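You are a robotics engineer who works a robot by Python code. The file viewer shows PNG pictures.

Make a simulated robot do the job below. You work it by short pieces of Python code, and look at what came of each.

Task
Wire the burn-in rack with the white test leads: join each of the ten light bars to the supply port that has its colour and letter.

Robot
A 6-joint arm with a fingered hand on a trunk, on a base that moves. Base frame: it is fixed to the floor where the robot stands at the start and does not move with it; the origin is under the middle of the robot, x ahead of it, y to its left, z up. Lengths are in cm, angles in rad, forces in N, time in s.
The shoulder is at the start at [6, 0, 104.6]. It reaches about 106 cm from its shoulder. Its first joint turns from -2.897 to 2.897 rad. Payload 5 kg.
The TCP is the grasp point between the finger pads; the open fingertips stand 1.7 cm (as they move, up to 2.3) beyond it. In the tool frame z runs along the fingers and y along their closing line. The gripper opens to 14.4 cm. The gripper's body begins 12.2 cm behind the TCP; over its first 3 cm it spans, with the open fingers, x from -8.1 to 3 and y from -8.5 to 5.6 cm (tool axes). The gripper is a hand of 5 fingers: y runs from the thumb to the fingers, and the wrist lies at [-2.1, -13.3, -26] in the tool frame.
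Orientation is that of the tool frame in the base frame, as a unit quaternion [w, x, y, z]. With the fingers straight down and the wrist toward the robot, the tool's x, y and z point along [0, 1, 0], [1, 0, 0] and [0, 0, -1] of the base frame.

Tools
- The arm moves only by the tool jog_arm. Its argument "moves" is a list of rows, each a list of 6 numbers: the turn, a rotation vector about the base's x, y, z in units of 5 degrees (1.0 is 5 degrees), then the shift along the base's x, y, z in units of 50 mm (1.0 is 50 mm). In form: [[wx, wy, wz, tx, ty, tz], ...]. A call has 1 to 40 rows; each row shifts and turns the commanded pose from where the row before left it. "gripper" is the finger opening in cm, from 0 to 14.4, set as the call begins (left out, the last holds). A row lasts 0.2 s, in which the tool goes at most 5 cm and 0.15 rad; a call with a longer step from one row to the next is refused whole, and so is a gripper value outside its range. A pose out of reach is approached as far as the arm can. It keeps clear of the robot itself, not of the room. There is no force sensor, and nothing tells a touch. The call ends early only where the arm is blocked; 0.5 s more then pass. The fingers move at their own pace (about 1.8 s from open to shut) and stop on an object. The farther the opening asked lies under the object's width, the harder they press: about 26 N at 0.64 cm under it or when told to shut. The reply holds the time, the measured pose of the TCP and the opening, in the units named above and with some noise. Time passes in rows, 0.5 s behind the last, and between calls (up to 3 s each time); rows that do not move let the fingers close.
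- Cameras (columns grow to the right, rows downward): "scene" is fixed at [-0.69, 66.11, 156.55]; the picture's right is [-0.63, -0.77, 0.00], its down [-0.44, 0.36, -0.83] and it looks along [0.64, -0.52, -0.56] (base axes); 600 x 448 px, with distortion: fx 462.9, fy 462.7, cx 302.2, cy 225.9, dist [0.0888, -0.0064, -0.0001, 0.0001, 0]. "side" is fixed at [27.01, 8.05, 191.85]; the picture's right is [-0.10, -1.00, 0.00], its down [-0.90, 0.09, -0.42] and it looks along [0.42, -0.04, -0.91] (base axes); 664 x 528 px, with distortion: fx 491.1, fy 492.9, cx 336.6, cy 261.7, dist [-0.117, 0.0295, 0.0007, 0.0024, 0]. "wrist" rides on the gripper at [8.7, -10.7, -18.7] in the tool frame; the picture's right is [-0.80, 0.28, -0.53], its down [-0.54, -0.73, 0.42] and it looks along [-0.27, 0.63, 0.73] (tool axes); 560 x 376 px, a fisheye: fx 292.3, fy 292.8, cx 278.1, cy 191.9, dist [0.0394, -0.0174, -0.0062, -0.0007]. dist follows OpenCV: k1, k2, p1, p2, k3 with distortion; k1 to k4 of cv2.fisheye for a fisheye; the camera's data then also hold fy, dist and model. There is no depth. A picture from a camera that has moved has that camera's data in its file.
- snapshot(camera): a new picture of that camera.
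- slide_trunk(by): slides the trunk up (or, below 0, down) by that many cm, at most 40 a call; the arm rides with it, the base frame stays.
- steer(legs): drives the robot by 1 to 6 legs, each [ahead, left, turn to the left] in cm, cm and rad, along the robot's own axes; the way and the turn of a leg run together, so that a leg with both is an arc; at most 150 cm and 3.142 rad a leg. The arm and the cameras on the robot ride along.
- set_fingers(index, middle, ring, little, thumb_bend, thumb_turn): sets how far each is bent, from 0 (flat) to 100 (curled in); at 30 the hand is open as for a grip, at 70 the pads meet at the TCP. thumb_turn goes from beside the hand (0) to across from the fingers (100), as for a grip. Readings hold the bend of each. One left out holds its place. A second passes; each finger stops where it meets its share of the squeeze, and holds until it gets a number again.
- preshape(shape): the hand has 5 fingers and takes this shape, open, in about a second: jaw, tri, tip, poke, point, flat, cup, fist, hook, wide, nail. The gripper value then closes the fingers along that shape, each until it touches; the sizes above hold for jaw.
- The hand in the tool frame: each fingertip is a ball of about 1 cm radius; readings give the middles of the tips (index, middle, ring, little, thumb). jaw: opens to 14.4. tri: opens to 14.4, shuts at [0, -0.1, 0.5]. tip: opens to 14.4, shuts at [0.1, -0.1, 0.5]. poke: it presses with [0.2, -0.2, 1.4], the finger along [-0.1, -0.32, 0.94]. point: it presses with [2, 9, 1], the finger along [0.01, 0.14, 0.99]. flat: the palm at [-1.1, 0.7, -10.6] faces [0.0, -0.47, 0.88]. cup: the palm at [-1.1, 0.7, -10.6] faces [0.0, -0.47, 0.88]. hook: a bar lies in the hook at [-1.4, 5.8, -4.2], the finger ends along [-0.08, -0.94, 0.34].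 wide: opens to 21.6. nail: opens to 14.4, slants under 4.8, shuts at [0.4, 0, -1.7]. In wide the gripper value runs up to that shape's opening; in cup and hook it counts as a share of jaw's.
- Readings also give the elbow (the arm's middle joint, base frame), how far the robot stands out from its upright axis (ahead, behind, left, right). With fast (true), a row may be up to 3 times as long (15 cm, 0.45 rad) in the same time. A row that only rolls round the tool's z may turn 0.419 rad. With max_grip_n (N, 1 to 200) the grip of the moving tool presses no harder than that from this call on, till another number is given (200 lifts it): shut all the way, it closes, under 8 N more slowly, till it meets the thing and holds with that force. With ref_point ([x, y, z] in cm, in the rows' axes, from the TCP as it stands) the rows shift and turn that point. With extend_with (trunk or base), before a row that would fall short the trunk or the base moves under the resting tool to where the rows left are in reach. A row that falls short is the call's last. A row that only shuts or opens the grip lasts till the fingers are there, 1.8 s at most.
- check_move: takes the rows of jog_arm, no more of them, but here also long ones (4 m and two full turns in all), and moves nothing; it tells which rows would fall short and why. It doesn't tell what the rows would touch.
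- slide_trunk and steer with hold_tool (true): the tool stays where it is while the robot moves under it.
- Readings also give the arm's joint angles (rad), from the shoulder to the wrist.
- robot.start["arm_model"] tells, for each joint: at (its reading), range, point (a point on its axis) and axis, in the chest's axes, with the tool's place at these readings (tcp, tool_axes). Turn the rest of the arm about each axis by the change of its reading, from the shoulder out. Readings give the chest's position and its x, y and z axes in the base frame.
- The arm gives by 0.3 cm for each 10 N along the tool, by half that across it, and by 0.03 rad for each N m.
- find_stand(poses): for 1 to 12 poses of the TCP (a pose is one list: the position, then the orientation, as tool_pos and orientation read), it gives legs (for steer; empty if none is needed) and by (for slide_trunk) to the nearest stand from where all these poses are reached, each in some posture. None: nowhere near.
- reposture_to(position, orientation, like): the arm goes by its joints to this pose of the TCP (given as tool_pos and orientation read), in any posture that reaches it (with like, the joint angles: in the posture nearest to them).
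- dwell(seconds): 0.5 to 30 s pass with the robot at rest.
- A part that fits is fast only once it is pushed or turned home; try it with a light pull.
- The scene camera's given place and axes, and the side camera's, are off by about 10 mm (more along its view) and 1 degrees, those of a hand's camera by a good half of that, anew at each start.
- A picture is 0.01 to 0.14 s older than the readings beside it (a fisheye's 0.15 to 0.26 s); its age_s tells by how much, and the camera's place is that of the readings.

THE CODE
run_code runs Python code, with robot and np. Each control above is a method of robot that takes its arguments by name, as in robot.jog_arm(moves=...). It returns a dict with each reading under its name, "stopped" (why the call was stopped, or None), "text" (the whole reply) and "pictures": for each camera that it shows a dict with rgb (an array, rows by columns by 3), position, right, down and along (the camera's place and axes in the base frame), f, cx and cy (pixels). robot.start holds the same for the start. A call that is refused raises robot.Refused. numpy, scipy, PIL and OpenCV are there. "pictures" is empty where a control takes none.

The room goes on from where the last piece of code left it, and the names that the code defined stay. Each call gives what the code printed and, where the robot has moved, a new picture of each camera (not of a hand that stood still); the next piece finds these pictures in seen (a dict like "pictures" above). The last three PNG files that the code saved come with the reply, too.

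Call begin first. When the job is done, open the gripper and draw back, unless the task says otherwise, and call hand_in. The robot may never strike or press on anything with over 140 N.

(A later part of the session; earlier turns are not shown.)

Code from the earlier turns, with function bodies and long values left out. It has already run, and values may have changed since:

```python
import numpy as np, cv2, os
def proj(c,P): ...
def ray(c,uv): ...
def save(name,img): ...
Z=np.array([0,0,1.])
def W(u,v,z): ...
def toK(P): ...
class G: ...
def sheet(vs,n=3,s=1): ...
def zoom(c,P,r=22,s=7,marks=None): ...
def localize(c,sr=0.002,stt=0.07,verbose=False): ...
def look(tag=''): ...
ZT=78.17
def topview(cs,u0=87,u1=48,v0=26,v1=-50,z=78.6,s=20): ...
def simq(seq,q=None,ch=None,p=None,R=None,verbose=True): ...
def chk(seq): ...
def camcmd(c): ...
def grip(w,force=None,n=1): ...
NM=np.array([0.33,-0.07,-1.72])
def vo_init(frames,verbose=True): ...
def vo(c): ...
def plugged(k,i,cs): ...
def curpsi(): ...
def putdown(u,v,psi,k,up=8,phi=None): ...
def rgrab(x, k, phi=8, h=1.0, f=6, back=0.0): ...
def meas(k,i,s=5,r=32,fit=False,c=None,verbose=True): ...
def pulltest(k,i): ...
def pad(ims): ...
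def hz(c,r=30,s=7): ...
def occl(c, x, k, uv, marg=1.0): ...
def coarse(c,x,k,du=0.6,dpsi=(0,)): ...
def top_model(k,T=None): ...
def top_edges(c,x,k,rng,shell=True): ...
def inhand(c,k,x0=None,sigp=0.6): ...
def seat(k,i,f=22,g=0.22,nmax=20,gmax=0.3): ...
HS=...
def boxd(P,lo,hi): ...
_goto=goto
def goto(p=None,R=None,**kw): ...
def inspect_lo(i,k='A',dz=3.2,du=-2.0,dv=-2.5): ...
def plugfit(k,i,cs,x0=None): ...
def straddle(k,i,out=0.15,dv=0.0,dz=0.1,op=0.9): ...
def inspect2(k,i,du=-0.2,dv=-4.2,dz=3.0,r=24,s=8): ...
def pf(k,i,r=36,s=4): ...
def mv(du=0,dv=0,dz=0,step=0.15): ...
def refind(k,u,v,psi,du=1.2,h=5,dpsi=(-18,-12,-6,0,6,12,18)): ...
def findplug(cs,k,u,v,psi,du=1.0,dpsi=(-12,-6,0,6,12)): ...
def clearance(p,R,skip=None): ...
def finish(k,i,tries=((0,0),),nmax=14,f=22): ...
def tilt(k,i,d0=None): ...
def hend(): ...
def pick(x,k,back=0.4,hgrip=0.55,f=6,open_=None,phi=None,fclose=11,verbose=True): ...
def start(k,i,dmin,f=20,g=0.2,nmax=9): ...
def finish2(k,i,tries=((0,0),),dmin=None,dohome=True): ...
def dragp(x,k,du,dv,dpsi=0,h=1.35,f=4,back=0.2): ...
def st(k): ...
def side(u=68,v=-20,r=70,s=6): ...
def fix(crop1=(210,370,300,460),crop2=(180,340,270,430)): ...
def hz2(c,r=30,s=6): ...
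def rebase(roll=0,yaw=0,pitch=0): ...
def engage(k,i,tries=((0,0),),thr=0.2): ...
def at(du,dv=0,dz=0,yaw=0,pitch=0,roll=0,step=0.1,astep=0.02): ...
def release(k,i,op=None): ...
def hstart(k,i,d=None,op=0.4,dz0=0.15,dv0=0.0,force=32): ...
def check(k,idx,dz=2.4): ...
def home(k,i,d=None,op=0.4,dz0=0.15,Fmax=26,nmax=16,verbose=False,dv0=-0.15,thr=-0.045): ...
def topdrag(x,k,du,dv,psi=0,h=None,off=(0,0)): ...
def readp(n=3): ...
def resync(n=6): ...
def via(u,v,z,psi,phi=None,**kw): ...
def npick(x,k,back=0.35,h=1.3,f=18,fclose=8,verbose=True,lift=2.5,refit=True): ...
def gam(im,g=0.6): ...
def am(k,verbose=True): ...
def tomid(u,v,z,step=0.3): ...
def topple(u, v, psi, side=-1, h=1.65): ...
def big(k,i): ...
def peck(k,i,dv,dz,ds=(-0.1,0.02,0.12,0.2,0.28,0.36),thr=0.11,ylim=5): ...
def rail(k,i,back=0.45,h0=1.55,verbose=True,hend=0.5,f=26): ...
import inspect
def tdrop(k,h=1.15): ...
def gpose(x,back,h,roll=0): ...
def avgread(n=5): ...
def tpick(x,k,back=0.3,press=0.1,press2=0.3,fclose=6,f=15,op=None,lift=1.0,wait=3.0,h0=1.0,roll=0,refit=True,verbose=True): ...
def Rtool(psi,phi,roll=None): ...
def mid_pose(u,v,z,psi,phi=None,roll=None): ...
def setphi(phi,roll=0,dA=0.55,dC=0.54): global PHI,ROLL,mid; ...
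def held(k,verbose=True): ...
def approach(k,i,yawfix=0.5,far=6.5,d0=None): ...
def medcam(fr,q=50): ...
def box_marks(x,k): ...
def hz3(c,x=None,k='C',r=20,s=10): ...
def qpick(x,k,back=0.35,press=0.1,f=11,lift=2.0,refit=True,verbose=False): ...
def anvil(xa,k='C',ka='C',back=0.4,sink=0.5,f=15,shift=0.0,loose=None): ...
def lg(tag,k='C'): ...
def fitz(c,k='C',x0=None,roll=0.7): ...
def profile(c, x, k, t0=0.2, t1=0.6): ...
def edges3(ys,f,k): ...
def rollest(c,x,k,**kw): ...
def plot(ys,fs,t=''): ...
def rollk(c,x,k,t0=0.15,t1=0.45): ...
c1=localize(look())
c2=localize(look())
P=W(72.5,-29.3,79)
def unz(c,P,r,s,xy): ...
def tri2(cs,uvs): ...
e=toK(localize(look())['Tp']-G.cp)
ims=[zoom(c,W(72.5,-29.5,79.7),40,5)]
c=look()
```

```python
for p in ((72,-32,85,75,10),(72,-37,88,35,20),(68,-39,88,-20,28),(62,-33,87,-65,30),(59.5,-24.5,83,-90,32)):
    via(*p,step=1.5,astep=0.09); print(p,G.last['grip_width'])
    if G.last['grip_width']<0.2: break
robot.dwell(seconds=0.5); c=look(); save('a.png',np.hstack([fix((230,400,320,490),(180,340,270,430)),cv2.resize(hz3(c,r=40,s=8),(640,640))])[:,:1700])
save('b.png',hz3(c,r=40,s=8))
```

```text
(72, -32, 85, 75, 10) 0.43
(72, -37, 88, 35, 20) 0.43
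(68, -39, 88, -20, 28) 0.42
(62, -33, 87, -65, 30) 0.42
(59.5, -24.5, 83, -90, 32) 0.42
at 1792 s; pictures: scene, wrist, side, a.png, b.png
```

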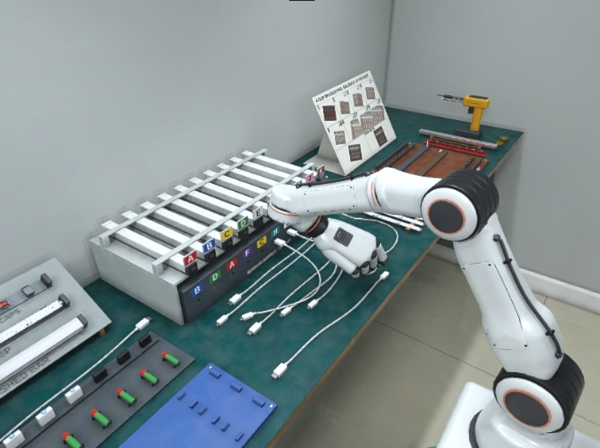

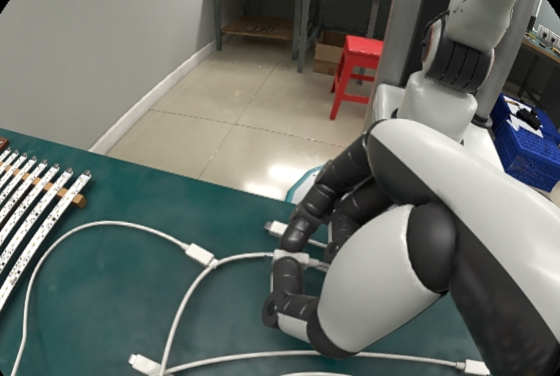

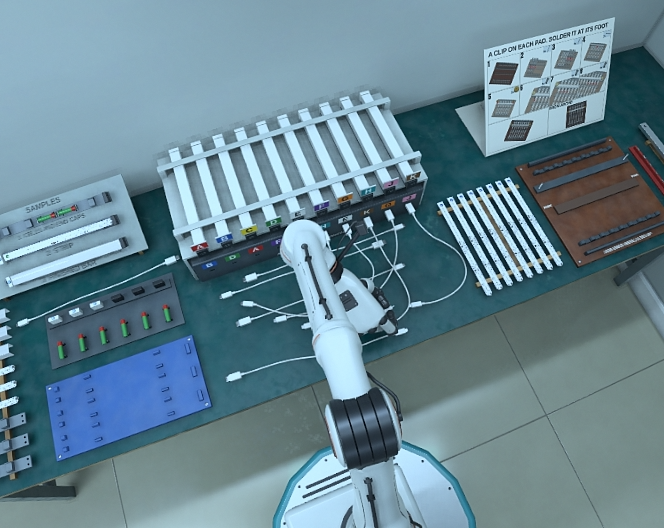

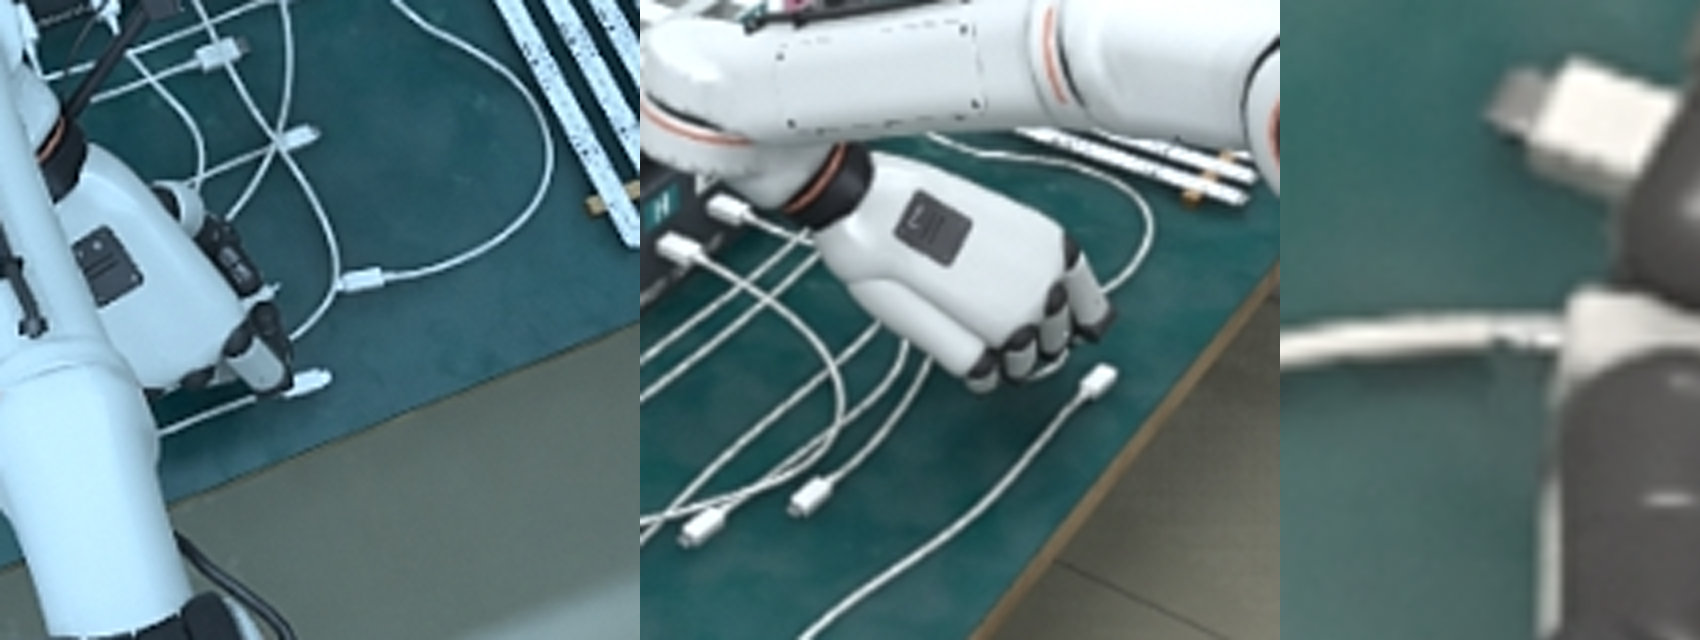

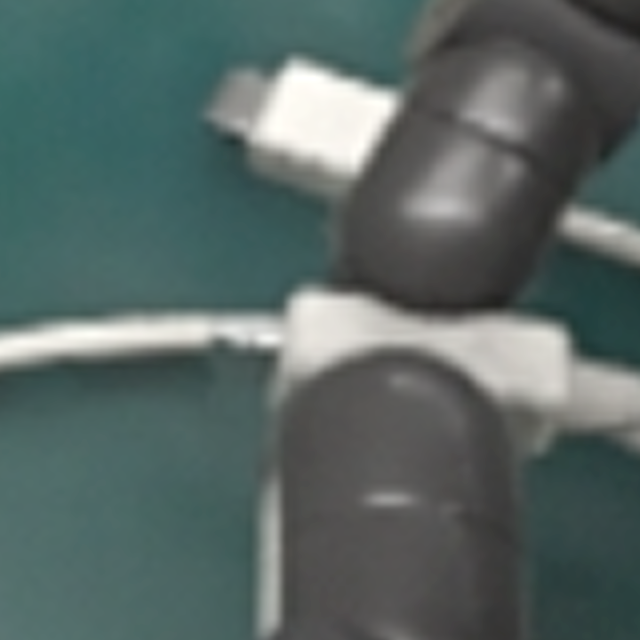

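```python
for p in ((62,-30,92,-70,32),(67,-40,97,-25,34),(69,-42,90,-10,36),(68.5,-41,83,-10,38),(68,-40.5,80.2,-10,38)):
    via(*p,step=1.5,astep=0.09)
    if G.last['grip_width']<0.2: print('lost'); break
via(68,-40.5,ZT+1.25,-10,38,step=0.3); ims=[hz3(look(),r=40,s=5)]
grip(1.3,20,3); ims.append(hz3(look(),r=40,s=5)); grip(2.4,20,3); robot.dwell(seconds=0.5); ims.append(hz3(look(),r=40,s=5)); goto(G.cp+3.5*Z,step=1); robot.dwell(seconds=0.5); ims.append(hz3(look(),r=40,s=5))
save('a.png',sheet(ims,4))
```

```text
at 1807 s; pictures: scene, wrist, side, a.png
```

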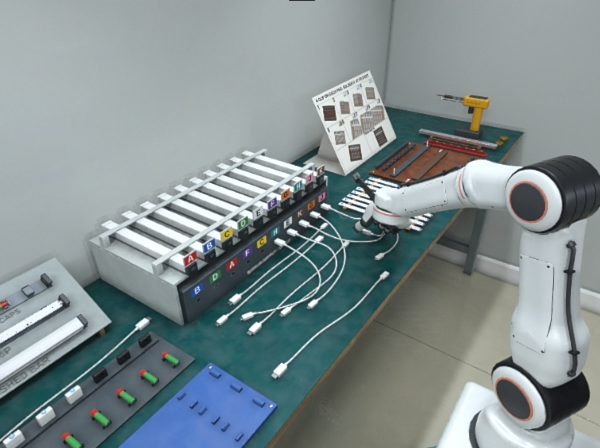

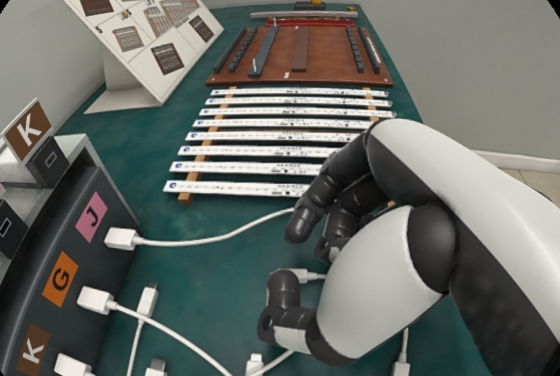

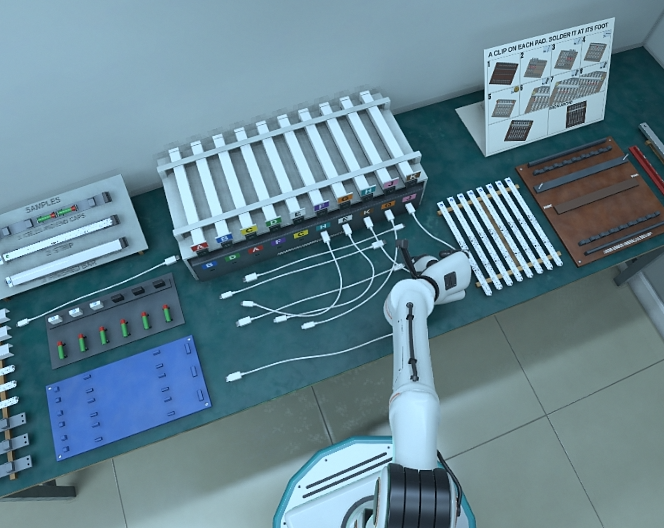

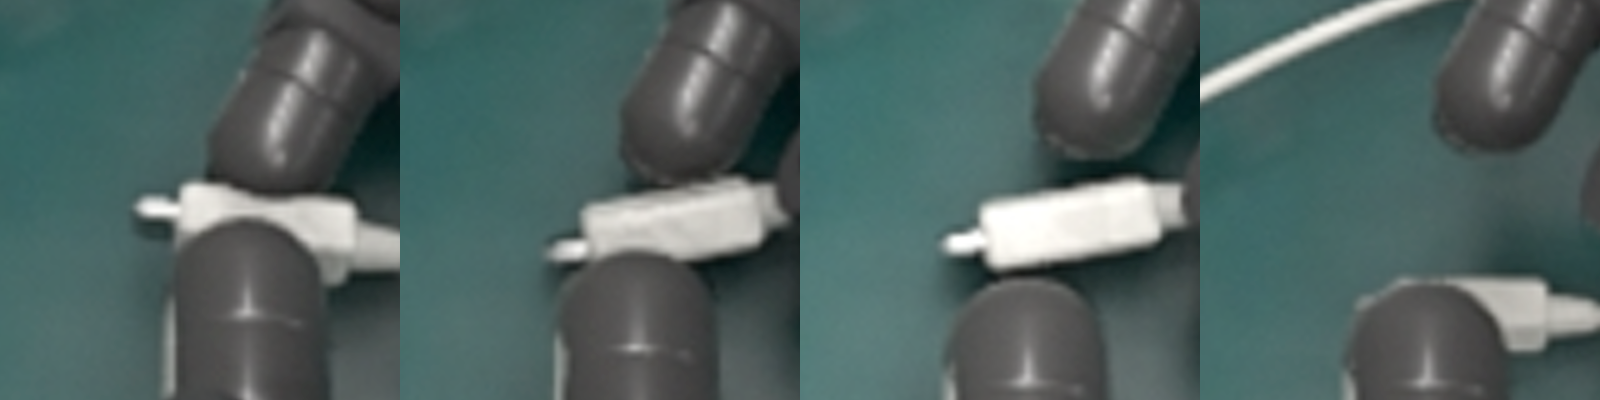

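```python
print(HS.round(1))
for phi in (0,15,28,45):
    print(phi,[ (r,round(float(((HS[:,:3]-NM)@Rtool(0,phi,r).T)[:,2].__sub__(HS[:,3]).min()),1)) for r in (-25,-15,0,30,45,58,70,80,90)])
via(68,-44,84,10,28,step=2); robot.dwell(seconds=0.5); c1=localize(look())
via(66,-42,84,60,28,step=2); robot.dwell(seconds=0.5); c2=localize(look())
P=W(68,-40.5,78.8)
save('a.png',np.hstack([zoom(c1,P,50,7),zoom(c2,P,50,7)])); save('b.png',topview([c1,c2],v0=-10,v1=-55))
```

```text
[[  0.4   2.   -1.6   1. ]
 [  0.5   4.5  -2.    1. ]
 [  0.8   6.7  -5.    1.1]
 [  0.9   5.9  -8.    1.1]
 [  1.    5.  -11.    1.4]
 [  0.3  -2.1  -1.8   1. ]
 [  0.3  -5.4  -2.7   1.2]
 [  0.3  -6.5  -7.5   1.6]
 [  1.   -5.5 -11.    2.2]
 [ -1.4   4.3  -4.6   1.1]
 [ -1.3   0.6  -4.4   1. ]
 [ -3.8   3.8  -5.5   1.1]
 [ -3.6   0.3  -5.4   1. ]
 [ -6.    2.8  -6.7   1.1]
 [ -6.8   2.  -11.5   1.4]
 [ -2.    0.  -13.    3.5]
 [ -5.5  -3.  -14.5   2.5]
 [ -2.   -5.  -16.    3.3]
 [ -2.   -9.  -20.5   3.5]
 [ -2.1 -13.3 -26.    5. ]
 [  9.7 -11.  -19.4   2.1]]
0 [(-25, -2.5), (-15, -1.6), (0, -1.1), (30, -3.0), (45, -4.0), (58, -5.1), (70, -6.3), (80, -7.2), (90, -7.9)]
15 [(-25, -2.6), (-15, -1.6), (0, -1.0), (30, -3.0), (45, -4.0), (58, -5.1), (70, -6.3), (80, -7.2), (90, -7.9)]
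28 [(-25, -2.6), (-15, -1.7), (0, -1.0), (30, -3.0), (45, -4.0), (58, -5.2), (70, -6.4), (80, -7.2), (90, -7.9)]
45 [(-25, -2.8), (-15, -1.9), (0, -2.1), (30, -3.4), (45, -4.0), (58, -5.4), (70, -6.6), (80, -7.3), (90, -7.9)]
at 1812 s; pictures: scene, wrist, side, a.png, b.png
```

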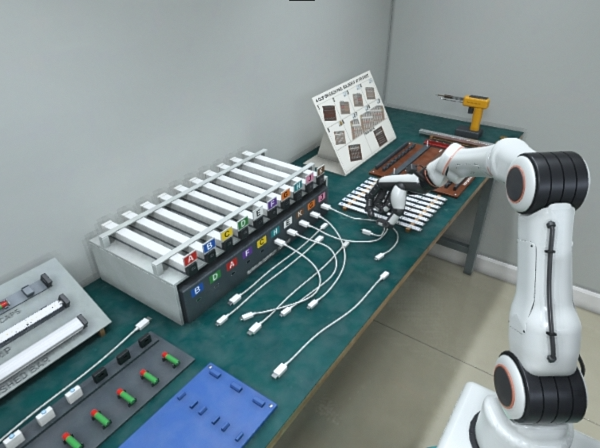

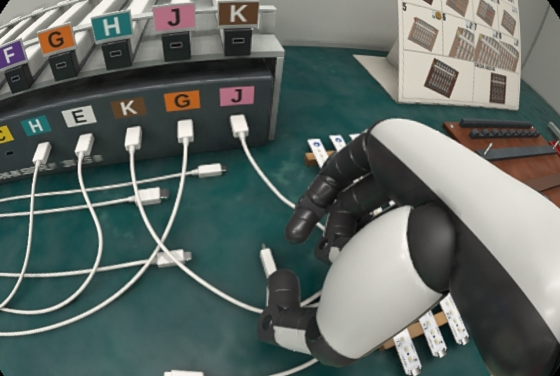

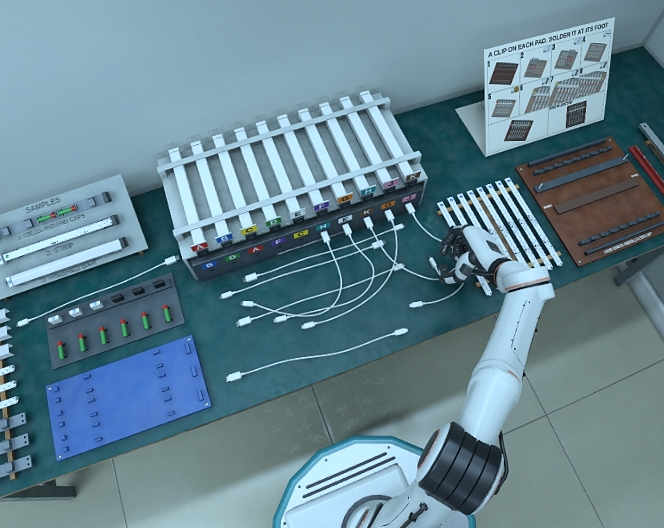

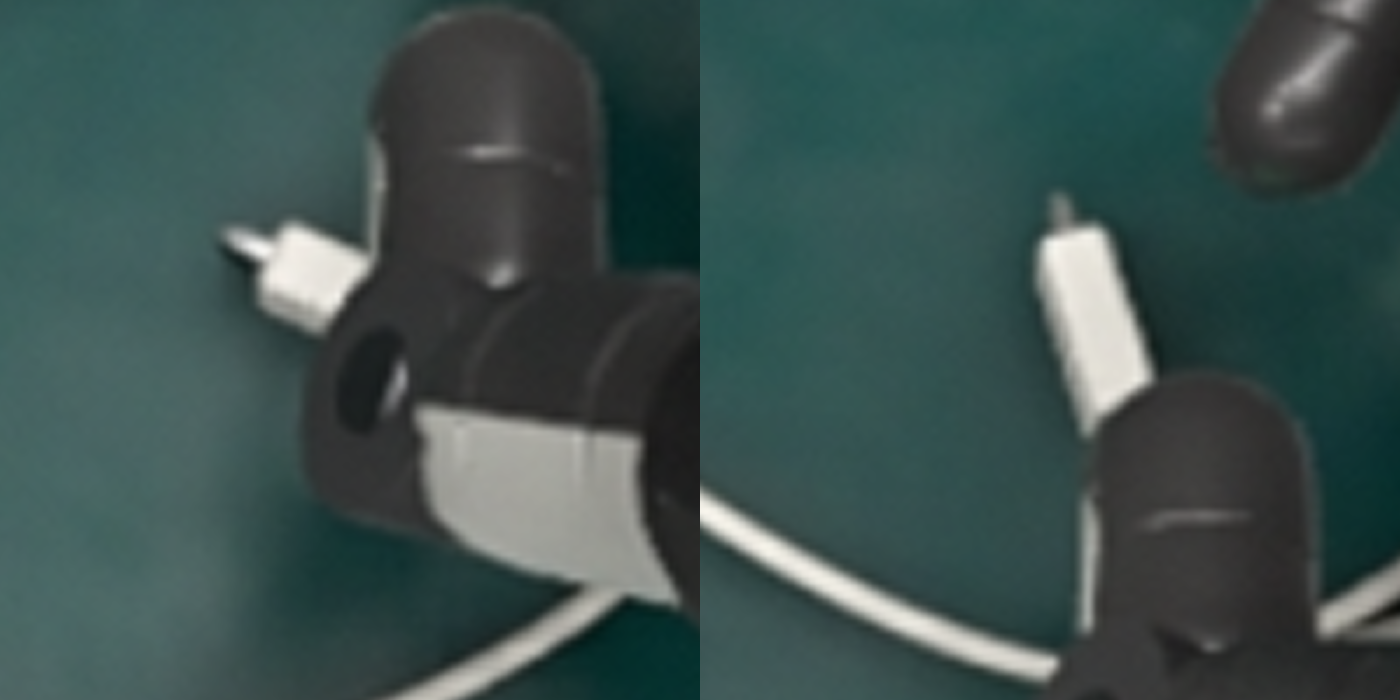

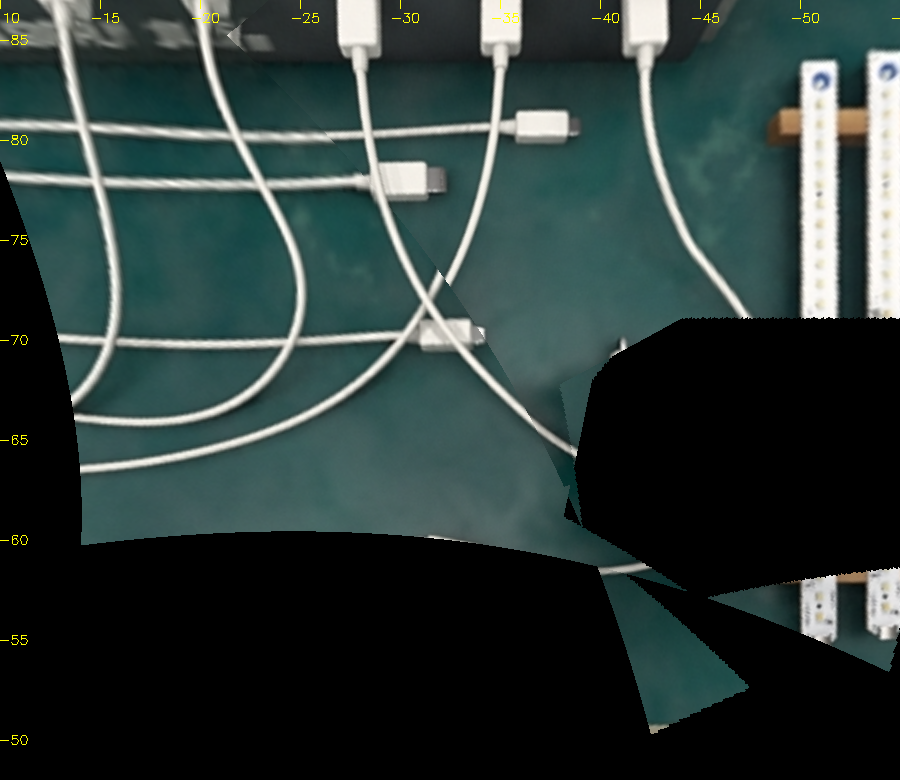

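```python
via(56,-36,90,0,28,step=2); robot.dwell(seconds=0.5); c1=localize(look())
via(60,-22,92,-40,28,step=2); robot.dwell(seconds=0.5); c2=localize(look())
P=W(64,-41,79.5)
save('a.png',np.hstack([zoom(c1,P,100,4),zoom(c2,P,100,4)])); save('b.png',fix((220,330,370,480),(190,300,320,430)))
```

```text
at 1819 s; pictures: scene, wrist, side, a.png, b.png
```

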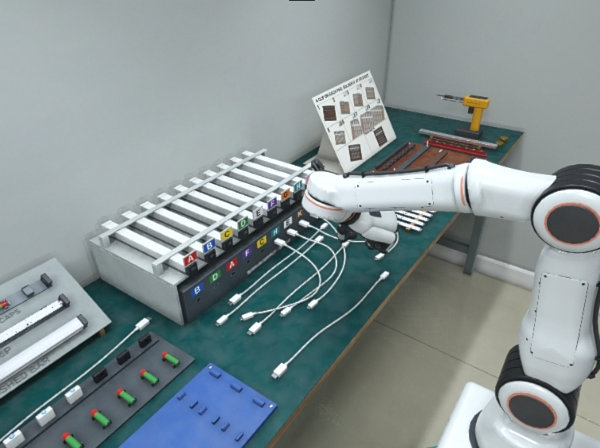

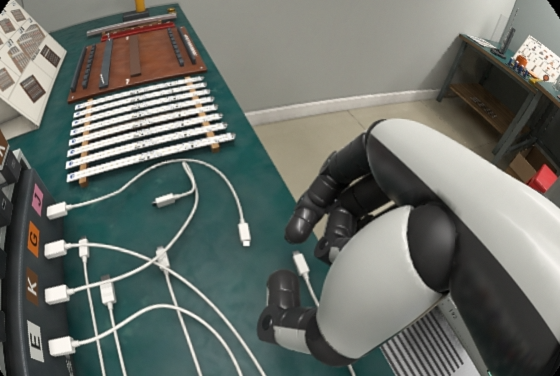

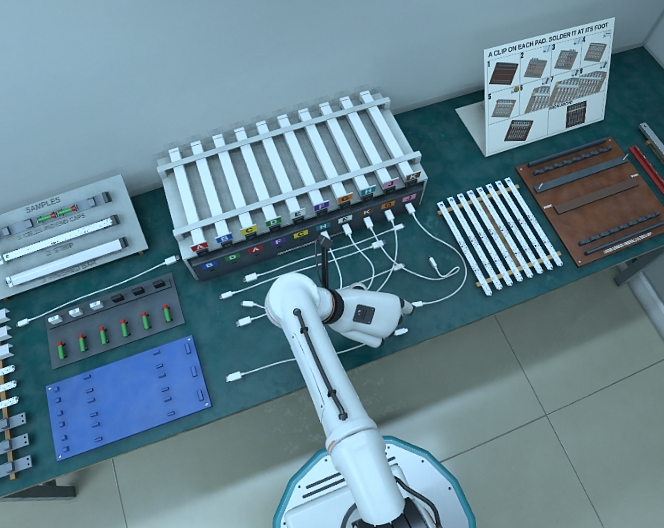

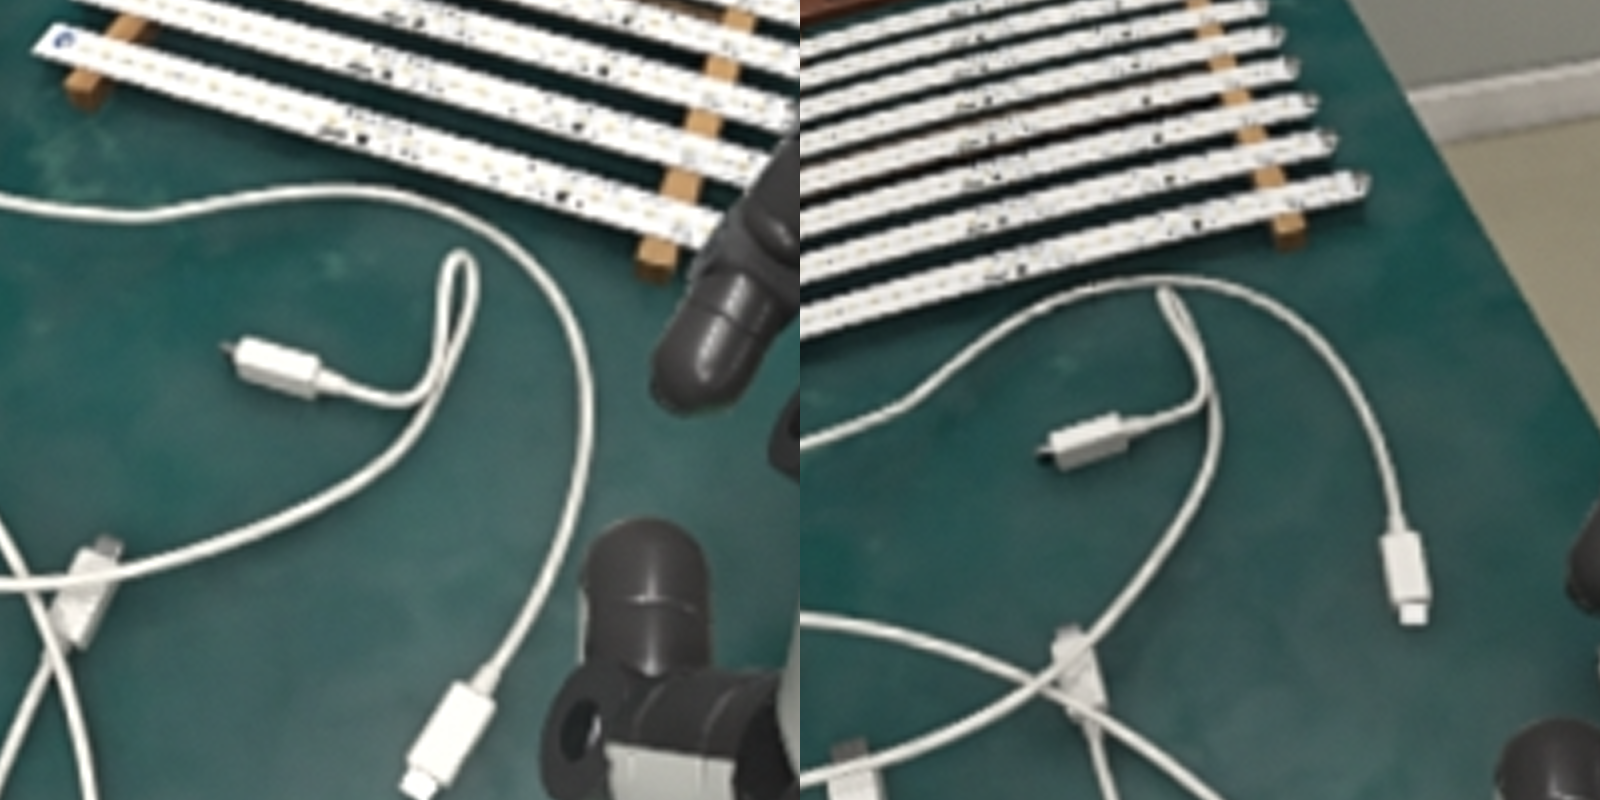

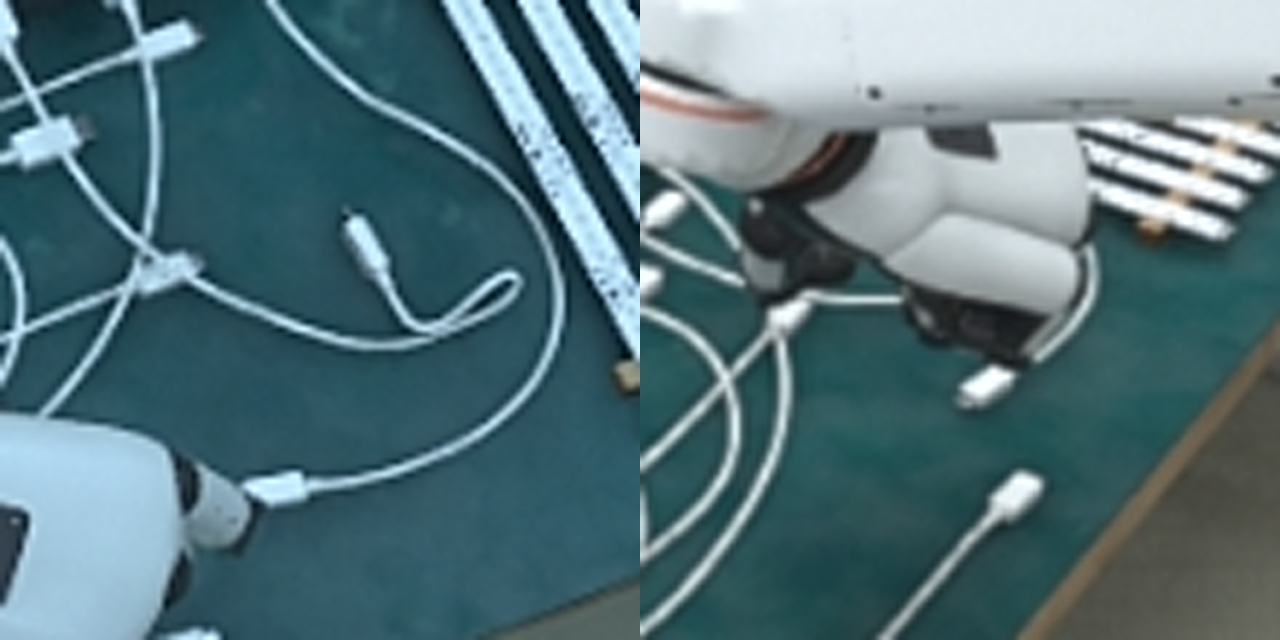

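```python
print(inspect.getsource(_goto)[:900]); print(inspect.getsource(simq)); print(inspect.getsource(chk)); print(G.last['joint angles'])
P=W(64,-41,79.5)
for a,b in (((236,350),(1052-800,447)),((320,372),(1122-800,422))):
    print(tri2([c1,c2],[unz(c1,P,100,4,a),unz(c2,P,100,4,b)]))
```

```text
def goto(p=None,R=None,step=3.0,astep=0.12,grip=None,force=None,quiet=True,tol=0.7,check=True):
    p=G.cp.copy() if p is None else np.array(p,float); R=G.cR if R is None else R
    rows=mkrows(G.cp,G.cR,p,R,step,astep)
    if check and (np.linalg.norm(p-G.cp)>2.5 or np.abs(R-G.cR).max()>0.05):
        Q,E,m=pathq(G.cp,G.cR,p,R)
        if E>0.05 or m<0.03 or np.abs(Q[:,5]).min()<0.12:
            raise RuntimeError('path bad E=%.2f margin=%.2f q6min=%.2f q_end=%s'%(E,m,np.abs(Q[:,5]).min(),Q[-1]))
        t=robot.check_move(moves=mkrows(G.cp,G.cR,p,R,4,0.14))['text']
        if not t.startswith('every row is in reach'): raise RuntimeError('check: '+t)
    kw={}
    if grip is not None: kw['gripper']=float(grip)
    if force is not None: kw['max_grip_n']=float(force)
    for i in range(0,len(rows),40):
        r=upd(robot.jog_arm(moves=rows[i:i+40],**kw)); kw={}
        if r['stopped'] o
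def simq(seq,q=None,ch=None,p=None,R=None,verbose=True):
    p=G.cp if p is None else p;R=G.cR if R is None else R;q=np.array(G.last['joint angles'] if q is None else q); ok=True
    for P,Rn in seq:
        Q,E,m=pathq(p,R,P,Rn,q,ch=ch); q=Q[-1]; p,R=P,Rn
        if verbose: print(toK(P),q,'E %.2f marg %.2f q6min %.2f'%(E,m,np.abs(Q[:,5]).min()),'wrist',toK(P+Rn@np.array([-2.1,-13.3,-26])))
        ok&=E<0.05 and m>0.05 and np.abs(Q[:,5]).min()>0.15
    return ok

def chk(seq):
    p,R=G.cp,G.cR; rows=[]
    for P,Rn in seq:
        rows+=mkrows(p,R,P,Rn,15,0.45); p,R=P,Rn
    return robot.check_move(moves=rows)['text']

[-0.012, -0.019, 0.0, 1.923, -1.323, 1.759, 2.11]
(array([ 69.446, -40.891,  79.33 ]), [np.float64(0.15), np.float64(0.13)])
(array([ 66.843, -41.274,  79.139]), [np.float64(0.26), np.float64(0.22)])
at 1819 s; pictures: none, as the robot has not moved
```

```python
for psi in (90,60,30):
  for phi in (28,):
    seq=[mid_pose(68,-41,85,8,phi,-8),mid_pose(62,-25,98,50,phi,0),mid_pose(58,-8,98,psi,phi,0)]+[mid_pose(58,-6,92,psi,phi,r) for r in (30,60,75,90)]+[mid_pose(58,-6,86,psi,phi,90)]
    print('psi',psi,'phi',phi); print(simq(seq))
```

```text
psi 90 phi 28
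[ 68.553 -41.227  83.352] [ 0.566  0.082  0.     2.044 -1.241  0.391  1.902] E 0.00 marg 0.48 q6min 0.39 wrist [ 52.371 -27.114 103.258]
[ 62.385 -24.65   96.326] [ 0.694 -0.252  0.     2.006  0.322  0.877 -0.32 ] E 0.00 marg 0.47 q6min 0.31 wrist [ 43.159 -26.871 118.297]
[58.07  -7.484 96.326] [ 0.543 -0.299  0.     2.046  0.416  1.295 -0.977] E 0.00 marg 0.52 q6min 0.94 wrist [ 44.77  -21.544 118.297]
[57.224 -5.484 90.516] [ 0.37  -0.008  0.     1.817 -0.029  1.578 -0.646] E 0.00 marg 0.56 q6min 1.33 wrist [ 56.691 -19.544 116.193]
[56.586 -5.484 91.103] [ 0.295  0.332  0.     1.46  -0.495  2.211 -0.682] E 0.00 marg 0.65 q6min 1.67 wrist [ 68.963 -19.544 113.606]
[56.402 -5.484 91.499] [ 0.272  0.499  0.     1.307 -0.836  2.638 -0.889] E 0.00 marg 0.22 q6min 2.34 wrist [ 74.181 -19.544 110.032]
[56.326 -5.484 91.93 ] [ 0.262  0.582  0.     1.3   -1.316  3.142 -1.277] E 2.67 marg -0.28 q6min 2.86 wrist [ 78.297 -19.544 105.23 ]
[56.326 -5.484 85.93 ] [ 0.257  0.698  0.     1.262 -1.15   2.952 -1.113] E 1.09 marg -0.28 q6min 2.95 wrist [ 78.297 -19.544  99.23 ]
False
psi 60 phi 28
[ 68.553 -41.227  83.352] [ 0.566  0.082  0.     2.044 -1.241  0.391  1.902] E 0.00 marg 0.48 q6min 0.39 wrist [ 52.371 -27.114 103.258]
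[ 62.385 -24.65   96.326] [ 0.694 -0.252  0.     2.006  0.322  0.877 -0.32 ] E 0.00 marg 0.47 q6min 0.31 wrist [ 43.159 -26.871 118.297]
[58.319 -7.588 96.326] [ 0.358 -0.543  0.     2.225  0.16   0.866 -0.061] E 0.00 marg 0.34 q6min 0.87 wrist [ 39.77  -13.115 118.297]
[57.586 -5.165 90.516] [ 0.367 -0.207  0.     2.016  0.02   1.313 -0.049] E 0.00 marg 0.38 q6min 0.95 wrist [ 50.094 -17.075 116.193]
[57.033 -4.846 91.103] [ 0.412  0.144  0.     1.704 -0.194  1.921 -0.168] E 0.00 marg 0.61 q6min 1.42 wrist [ 60.722 -23.211 113.606]
[56.874 -4.754 91.499] [ 0.425  0.309  0.     1.58  -0.336  2.237 -0.272] E 0.00 marg 0.63 q6min 2.02 wrist [ 65.241 -25.82  110.032]
[56.809 -4.716 91.93 ] [ 0.433  0.458  0.     1.488 -0.548  2.599 -0.453] E 0.00 marg 0.26 q6min 2.35 wrist [ 68.806 -27.878 105.23 ]
[56.809 -4.716 85.93 ] [ 0.433  0.517  0.     1.554 -0.398  2.374 -0.345] E 0.00 marg 0.38 q6min 2.37 wrist [ 68.806 -27.878  99.23 ]
True
psi 30 phi 28
[ 68.553 -41.227  83.352] [ 0.566  0.082  0.     2.044 -1.241  0.391  1.902] E 0.00 marg 0.48 q6min 0.39 wrist [ 52.371 -27.114 103.258]
[ 62.385 -24.65   96.326] [ 0.694 -0.252  0.     2.006  0.322  0.877 -0.32 ] E 0.00 marg 0.47 q6min 0.31 wrist [ 43.159 -26.871 118.297]
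[58.482 -7.803 96.326] [-0.024 -0.591  0.     2.255 -0.77   0.973  1.224] E 0.00 marg 0.31 q6min 0.76 wrist [ 39.655  -3.315 118.297]
[58.059 -5.07  90.516] [ 0.252 -0.379  0.     2.16  -0.143  1.128  0.719] E 0.00 marg 0.33 q6min 0.98 wrist [ 45.616 -11.639 116.193]
[57.74  -4.517 91.103] [ 0.473 -0.094  0.     1.97   0.04   1.611  0.355] E 0.00 marg 0.44 q6min 1.21 wrist [ 51.752 -22.266 113.606]
[57.648 -4.358 91.499] [0.538 0.053 0.    1.901 0.045 1.852 0.236] E 0.00 marg 0.62 q6min 1.69 wrist [ 54.361 -26.786 110.032]
[57.61  -4.293 91.93 ] [0.581 0.194 0.    1.854 0.022 2.087 0.127] E 0.00 marg 0.68 q6min 1.93 wrist [ 56.419 -30.35  105.23 ]
[57.61  -4.293 85.93 ] [0.581 0.268 0.    1.918 0.097 1.935 0.116] E 0.00 marg 0.65 q6min 1.94 wrist [ 56.419 -30.35   99.23 ]
True
at 1819 s; pictures: none, as the robot has not moved
```

```python
via(66,-39,85,8,28,step=2.5,grip=1.5,force=20); robot.dwell(seconds=0.5); e=toK(localize(look())['Tp']-G.cp); print(e)
goto(*mid_pose(68.0-e[0],-41.15-e[1],82,8,28,-7),step=1.5); goto(*mid_pose(68.0-e[0],-41.15-e[1],ZT+1.12-e[2],8,28,-7),step=0.5)
ims=[hz3(look(),r=40,s=5)]; grip(0,5,5); grip(0,10,2); ims.append(hz3(look(),r=40,s=5)); goto(G.cp+2*Z,step=0.6); c=look(); print('gw',c['gw']); ims.append(hz3(c,r=40,s=5))
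if c['gw']>0.25:
    for p in ((66,-38,90,15,28,0),(62,-25,97,50,28,0),(60.3,-8,95,68,28,20),(60.3,-5,92,70,28,55),(60.3,-4.5,88.5,70,28,83)):
        goto(*mid_pose(*p),step=1.5,astep=0.09); print(p,G.last['grip_width'])
        if G.last['grip_width']<0.2: break
    robot.dwell(seconds=0.5); ims.append(hz3(look(),r=40,s=5))
save('a.png',sheet(ims,4))
```

```text
[-0.116  0.163  0.205]
gw 0.38
(66, -38, 90, 15, 28, 0) 0.38
(62, -25, 97, 50, 28, 0) 0.26
(60.3, -8, 95, 68, 28, 20) 0.26
(60.3, -5, 92, 70, 28, 55) 0.21
(60.3, -4.5, 88.5, 70, 28, 83) 0.2
at 1841 s; pictures: scene, wrist, side, a.png
```

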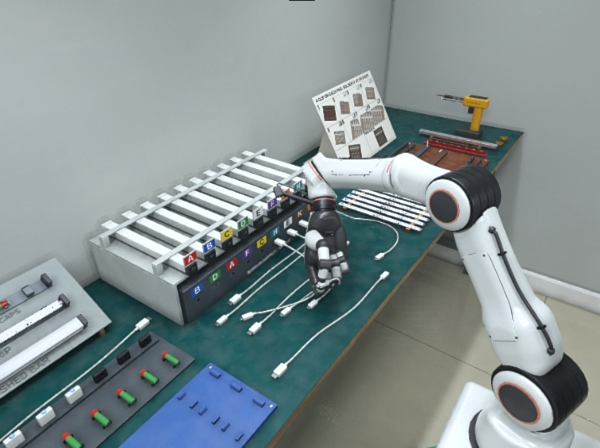

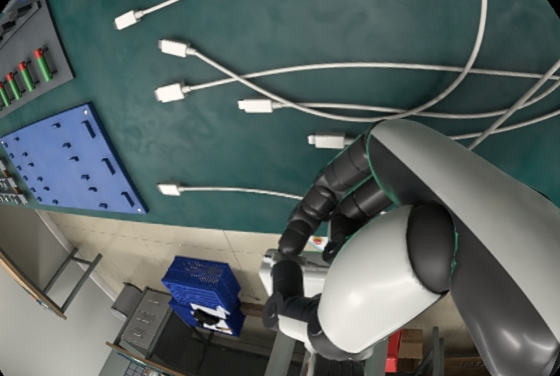

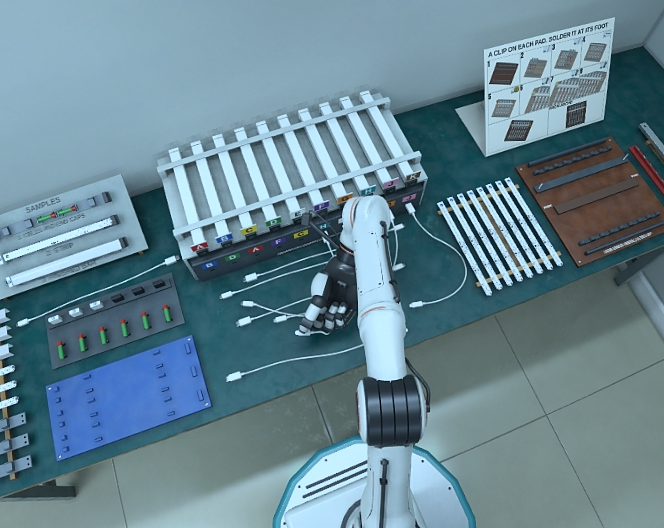

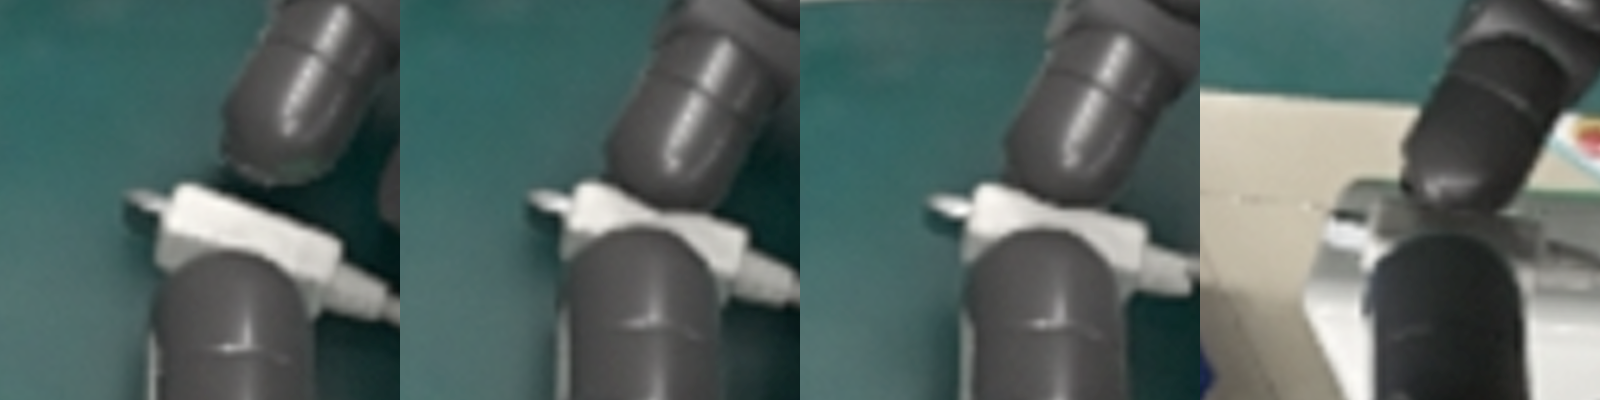

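```python
goto(*mid_pose(60.3,-4.5,86.9,70,28,83),step=0.6); grip(1.2,20,2); grip(2.0,20,2); print(G.last['grip_width'])
goto(*mid_pose(63.3,-5.6,87.6,70,28,83),step=1.2)
goto(*mid_pose(63.3,-6.5,91,70,28,70),step=1.5); goto(*mid_pose(61,-7,91,75,28,35),step=2); goto(*mid_pose(58.5,-6,86,80,28,0),step=2); robot.dwell(seconds=0.5)
c=localize(look()); save('a.png',zoom(c,W(60,-6,78.6),90,6))
```

```text
1.94
at 1851 s; pictures: scene, wrist, side, a.png
```

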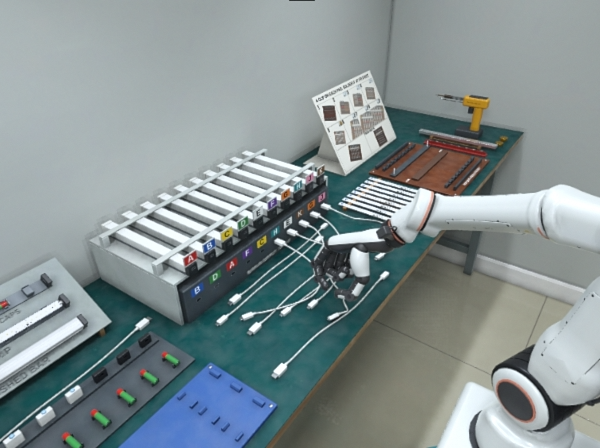

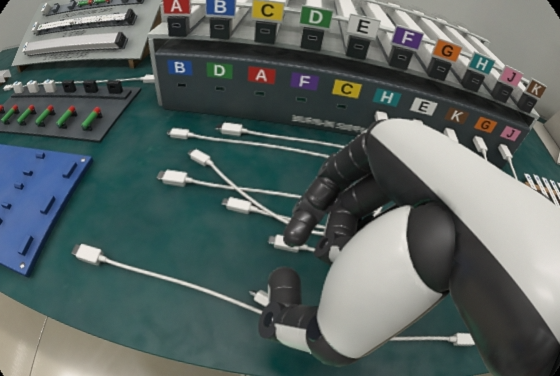

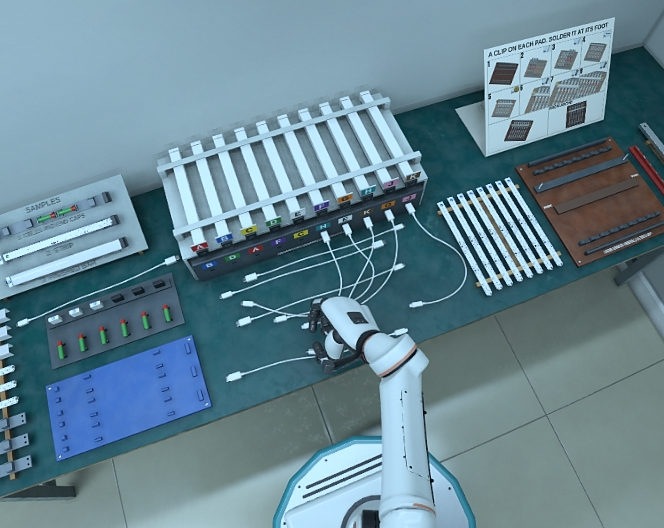

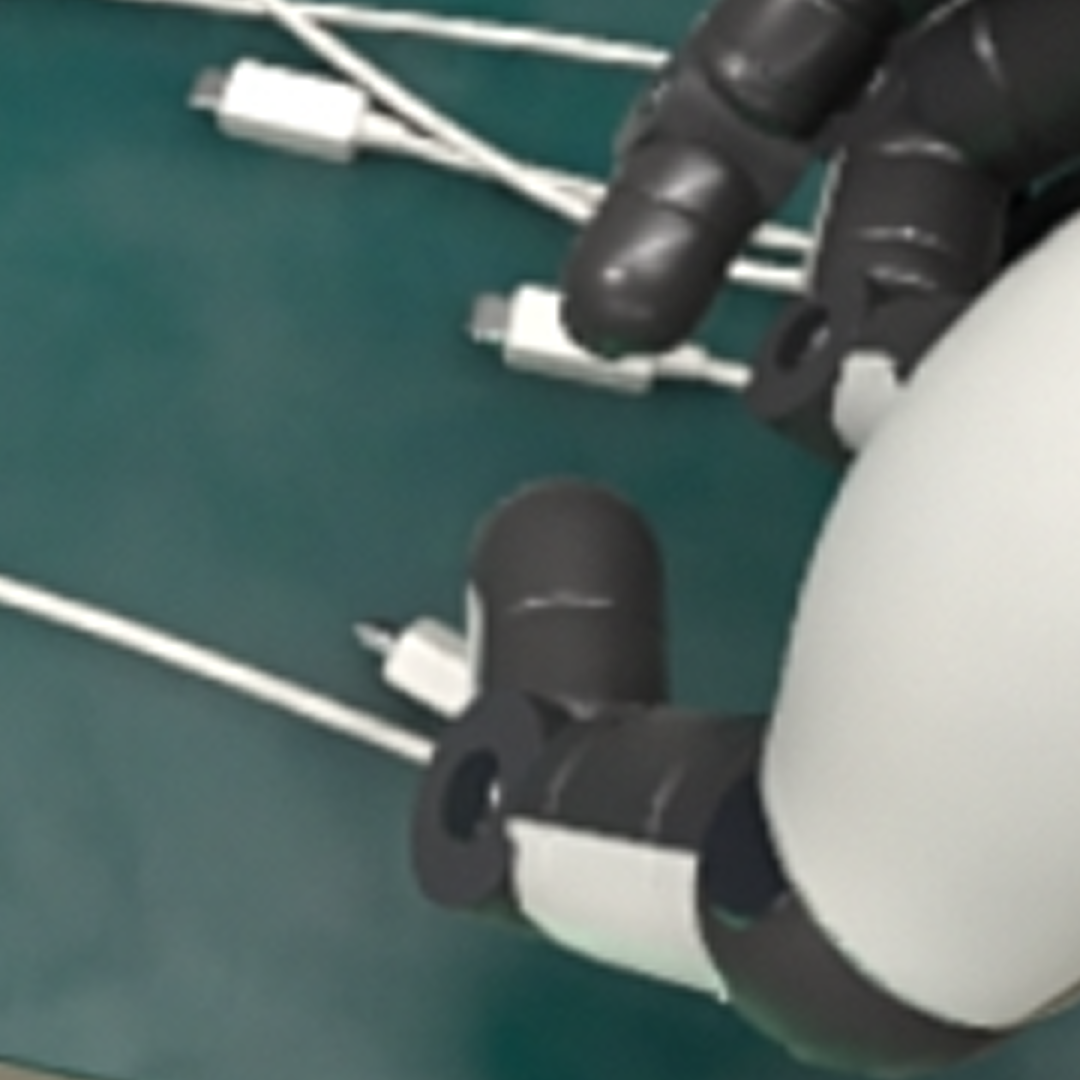

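```python
via(55.5,-9,84,80,28,step=2); robot.dwell(seconds=0.5); c1=localize(look())
via(54,-8,88,10,28,step=2); robot.dwell(seconds=0.5); c2=localize(look())
via(57,2,90,-40,28,step=2); robot.dwell(seconds=0.5); c3=localize(look())
P=W(58,-6,78.8)
save('a.png',np.hstack([zoom(c1,P,40,7),zoom(c2,P,40,7),zoom(c3,P,40,7)])); save('b.png',cv2.resize(c3['rgb'],None,fx=2.5,fy=2.5,interpolation=cv2.INTER_CUBIC))
```

```text
Traceback (most recent call last):
  File "code142", line 4, in via
    _via(u,v,z,psi,phi,**kw)
    ~~~~^^^^^^^^^^^^^^^^^^^^
  File "code63", line 9, in via
    p=p0+(np.array([u,v,z])-p0)*t; goto(*mid_pose(*p,cur+(psi-cur)*t,phi0+(phi-phi0)*t),**kw)
                                   ~~~~^^^^^^^^^^^^^^^^^^^^^^^^^^^^^^^^^^^^^^^^^^^^^^^^^^^^^^
  File "code76", line 19, in goto
    return _goto(p,R,**kw)
  File "code27", line 7, in goto
    raise RuntimeError('path bad E=%.2f margin=%.2f q6min=%.2f q_end=%s'%(E,m,np.abs(Q[:,5]).min(),Q[-1]))
RuntimeError: path bad E=0.00 margin=-0.02 q6min=0.48 q_end=[ 0.218 -0.655  0.     2.586 -0.181  0.49   0.674]
at 1852 s; pictures: scene, wrist, side
```

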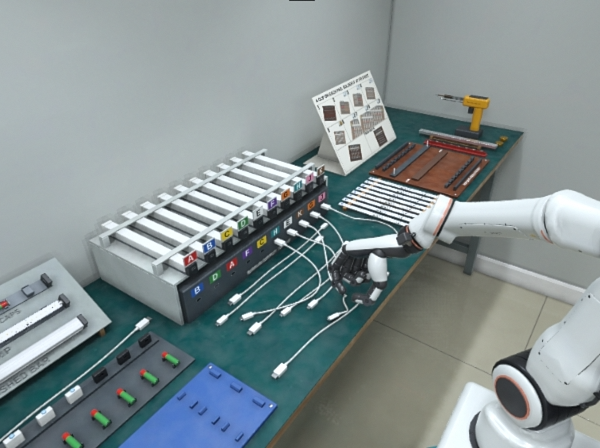

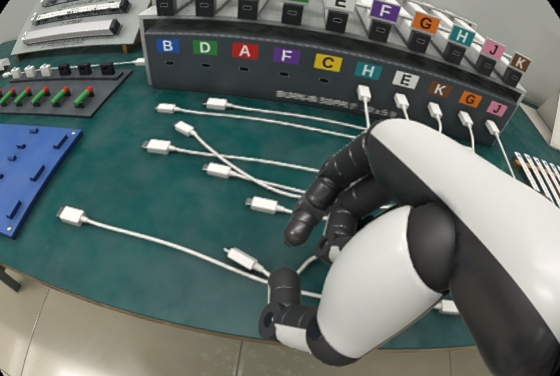

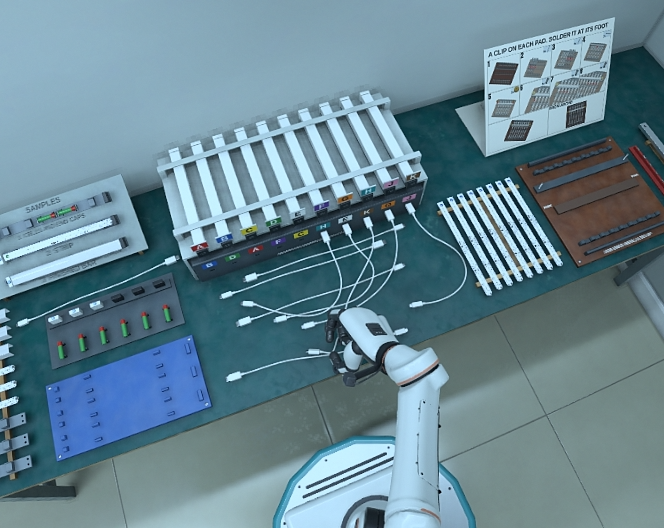

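```python
via(60,-24,92,70,28,step=2); robot.dwell(seconds=0.5); c2=localize(look())
via(66,-32,92,90,35,step=2); robot.dwell(seconds=0.5); c3=localize(look())
P=W(58,-6,78.8)
save('a.png',np.hstack([zoom(c1,P,40,7),zoom(c2,P,40,7),zoom(c3,P,40,7)])); save('b.png',fix((230,380,280,430),(210,360,260,410)))
```

```text
at 1858 s; pictures: scene, wrist, side, a.png, b.png
```

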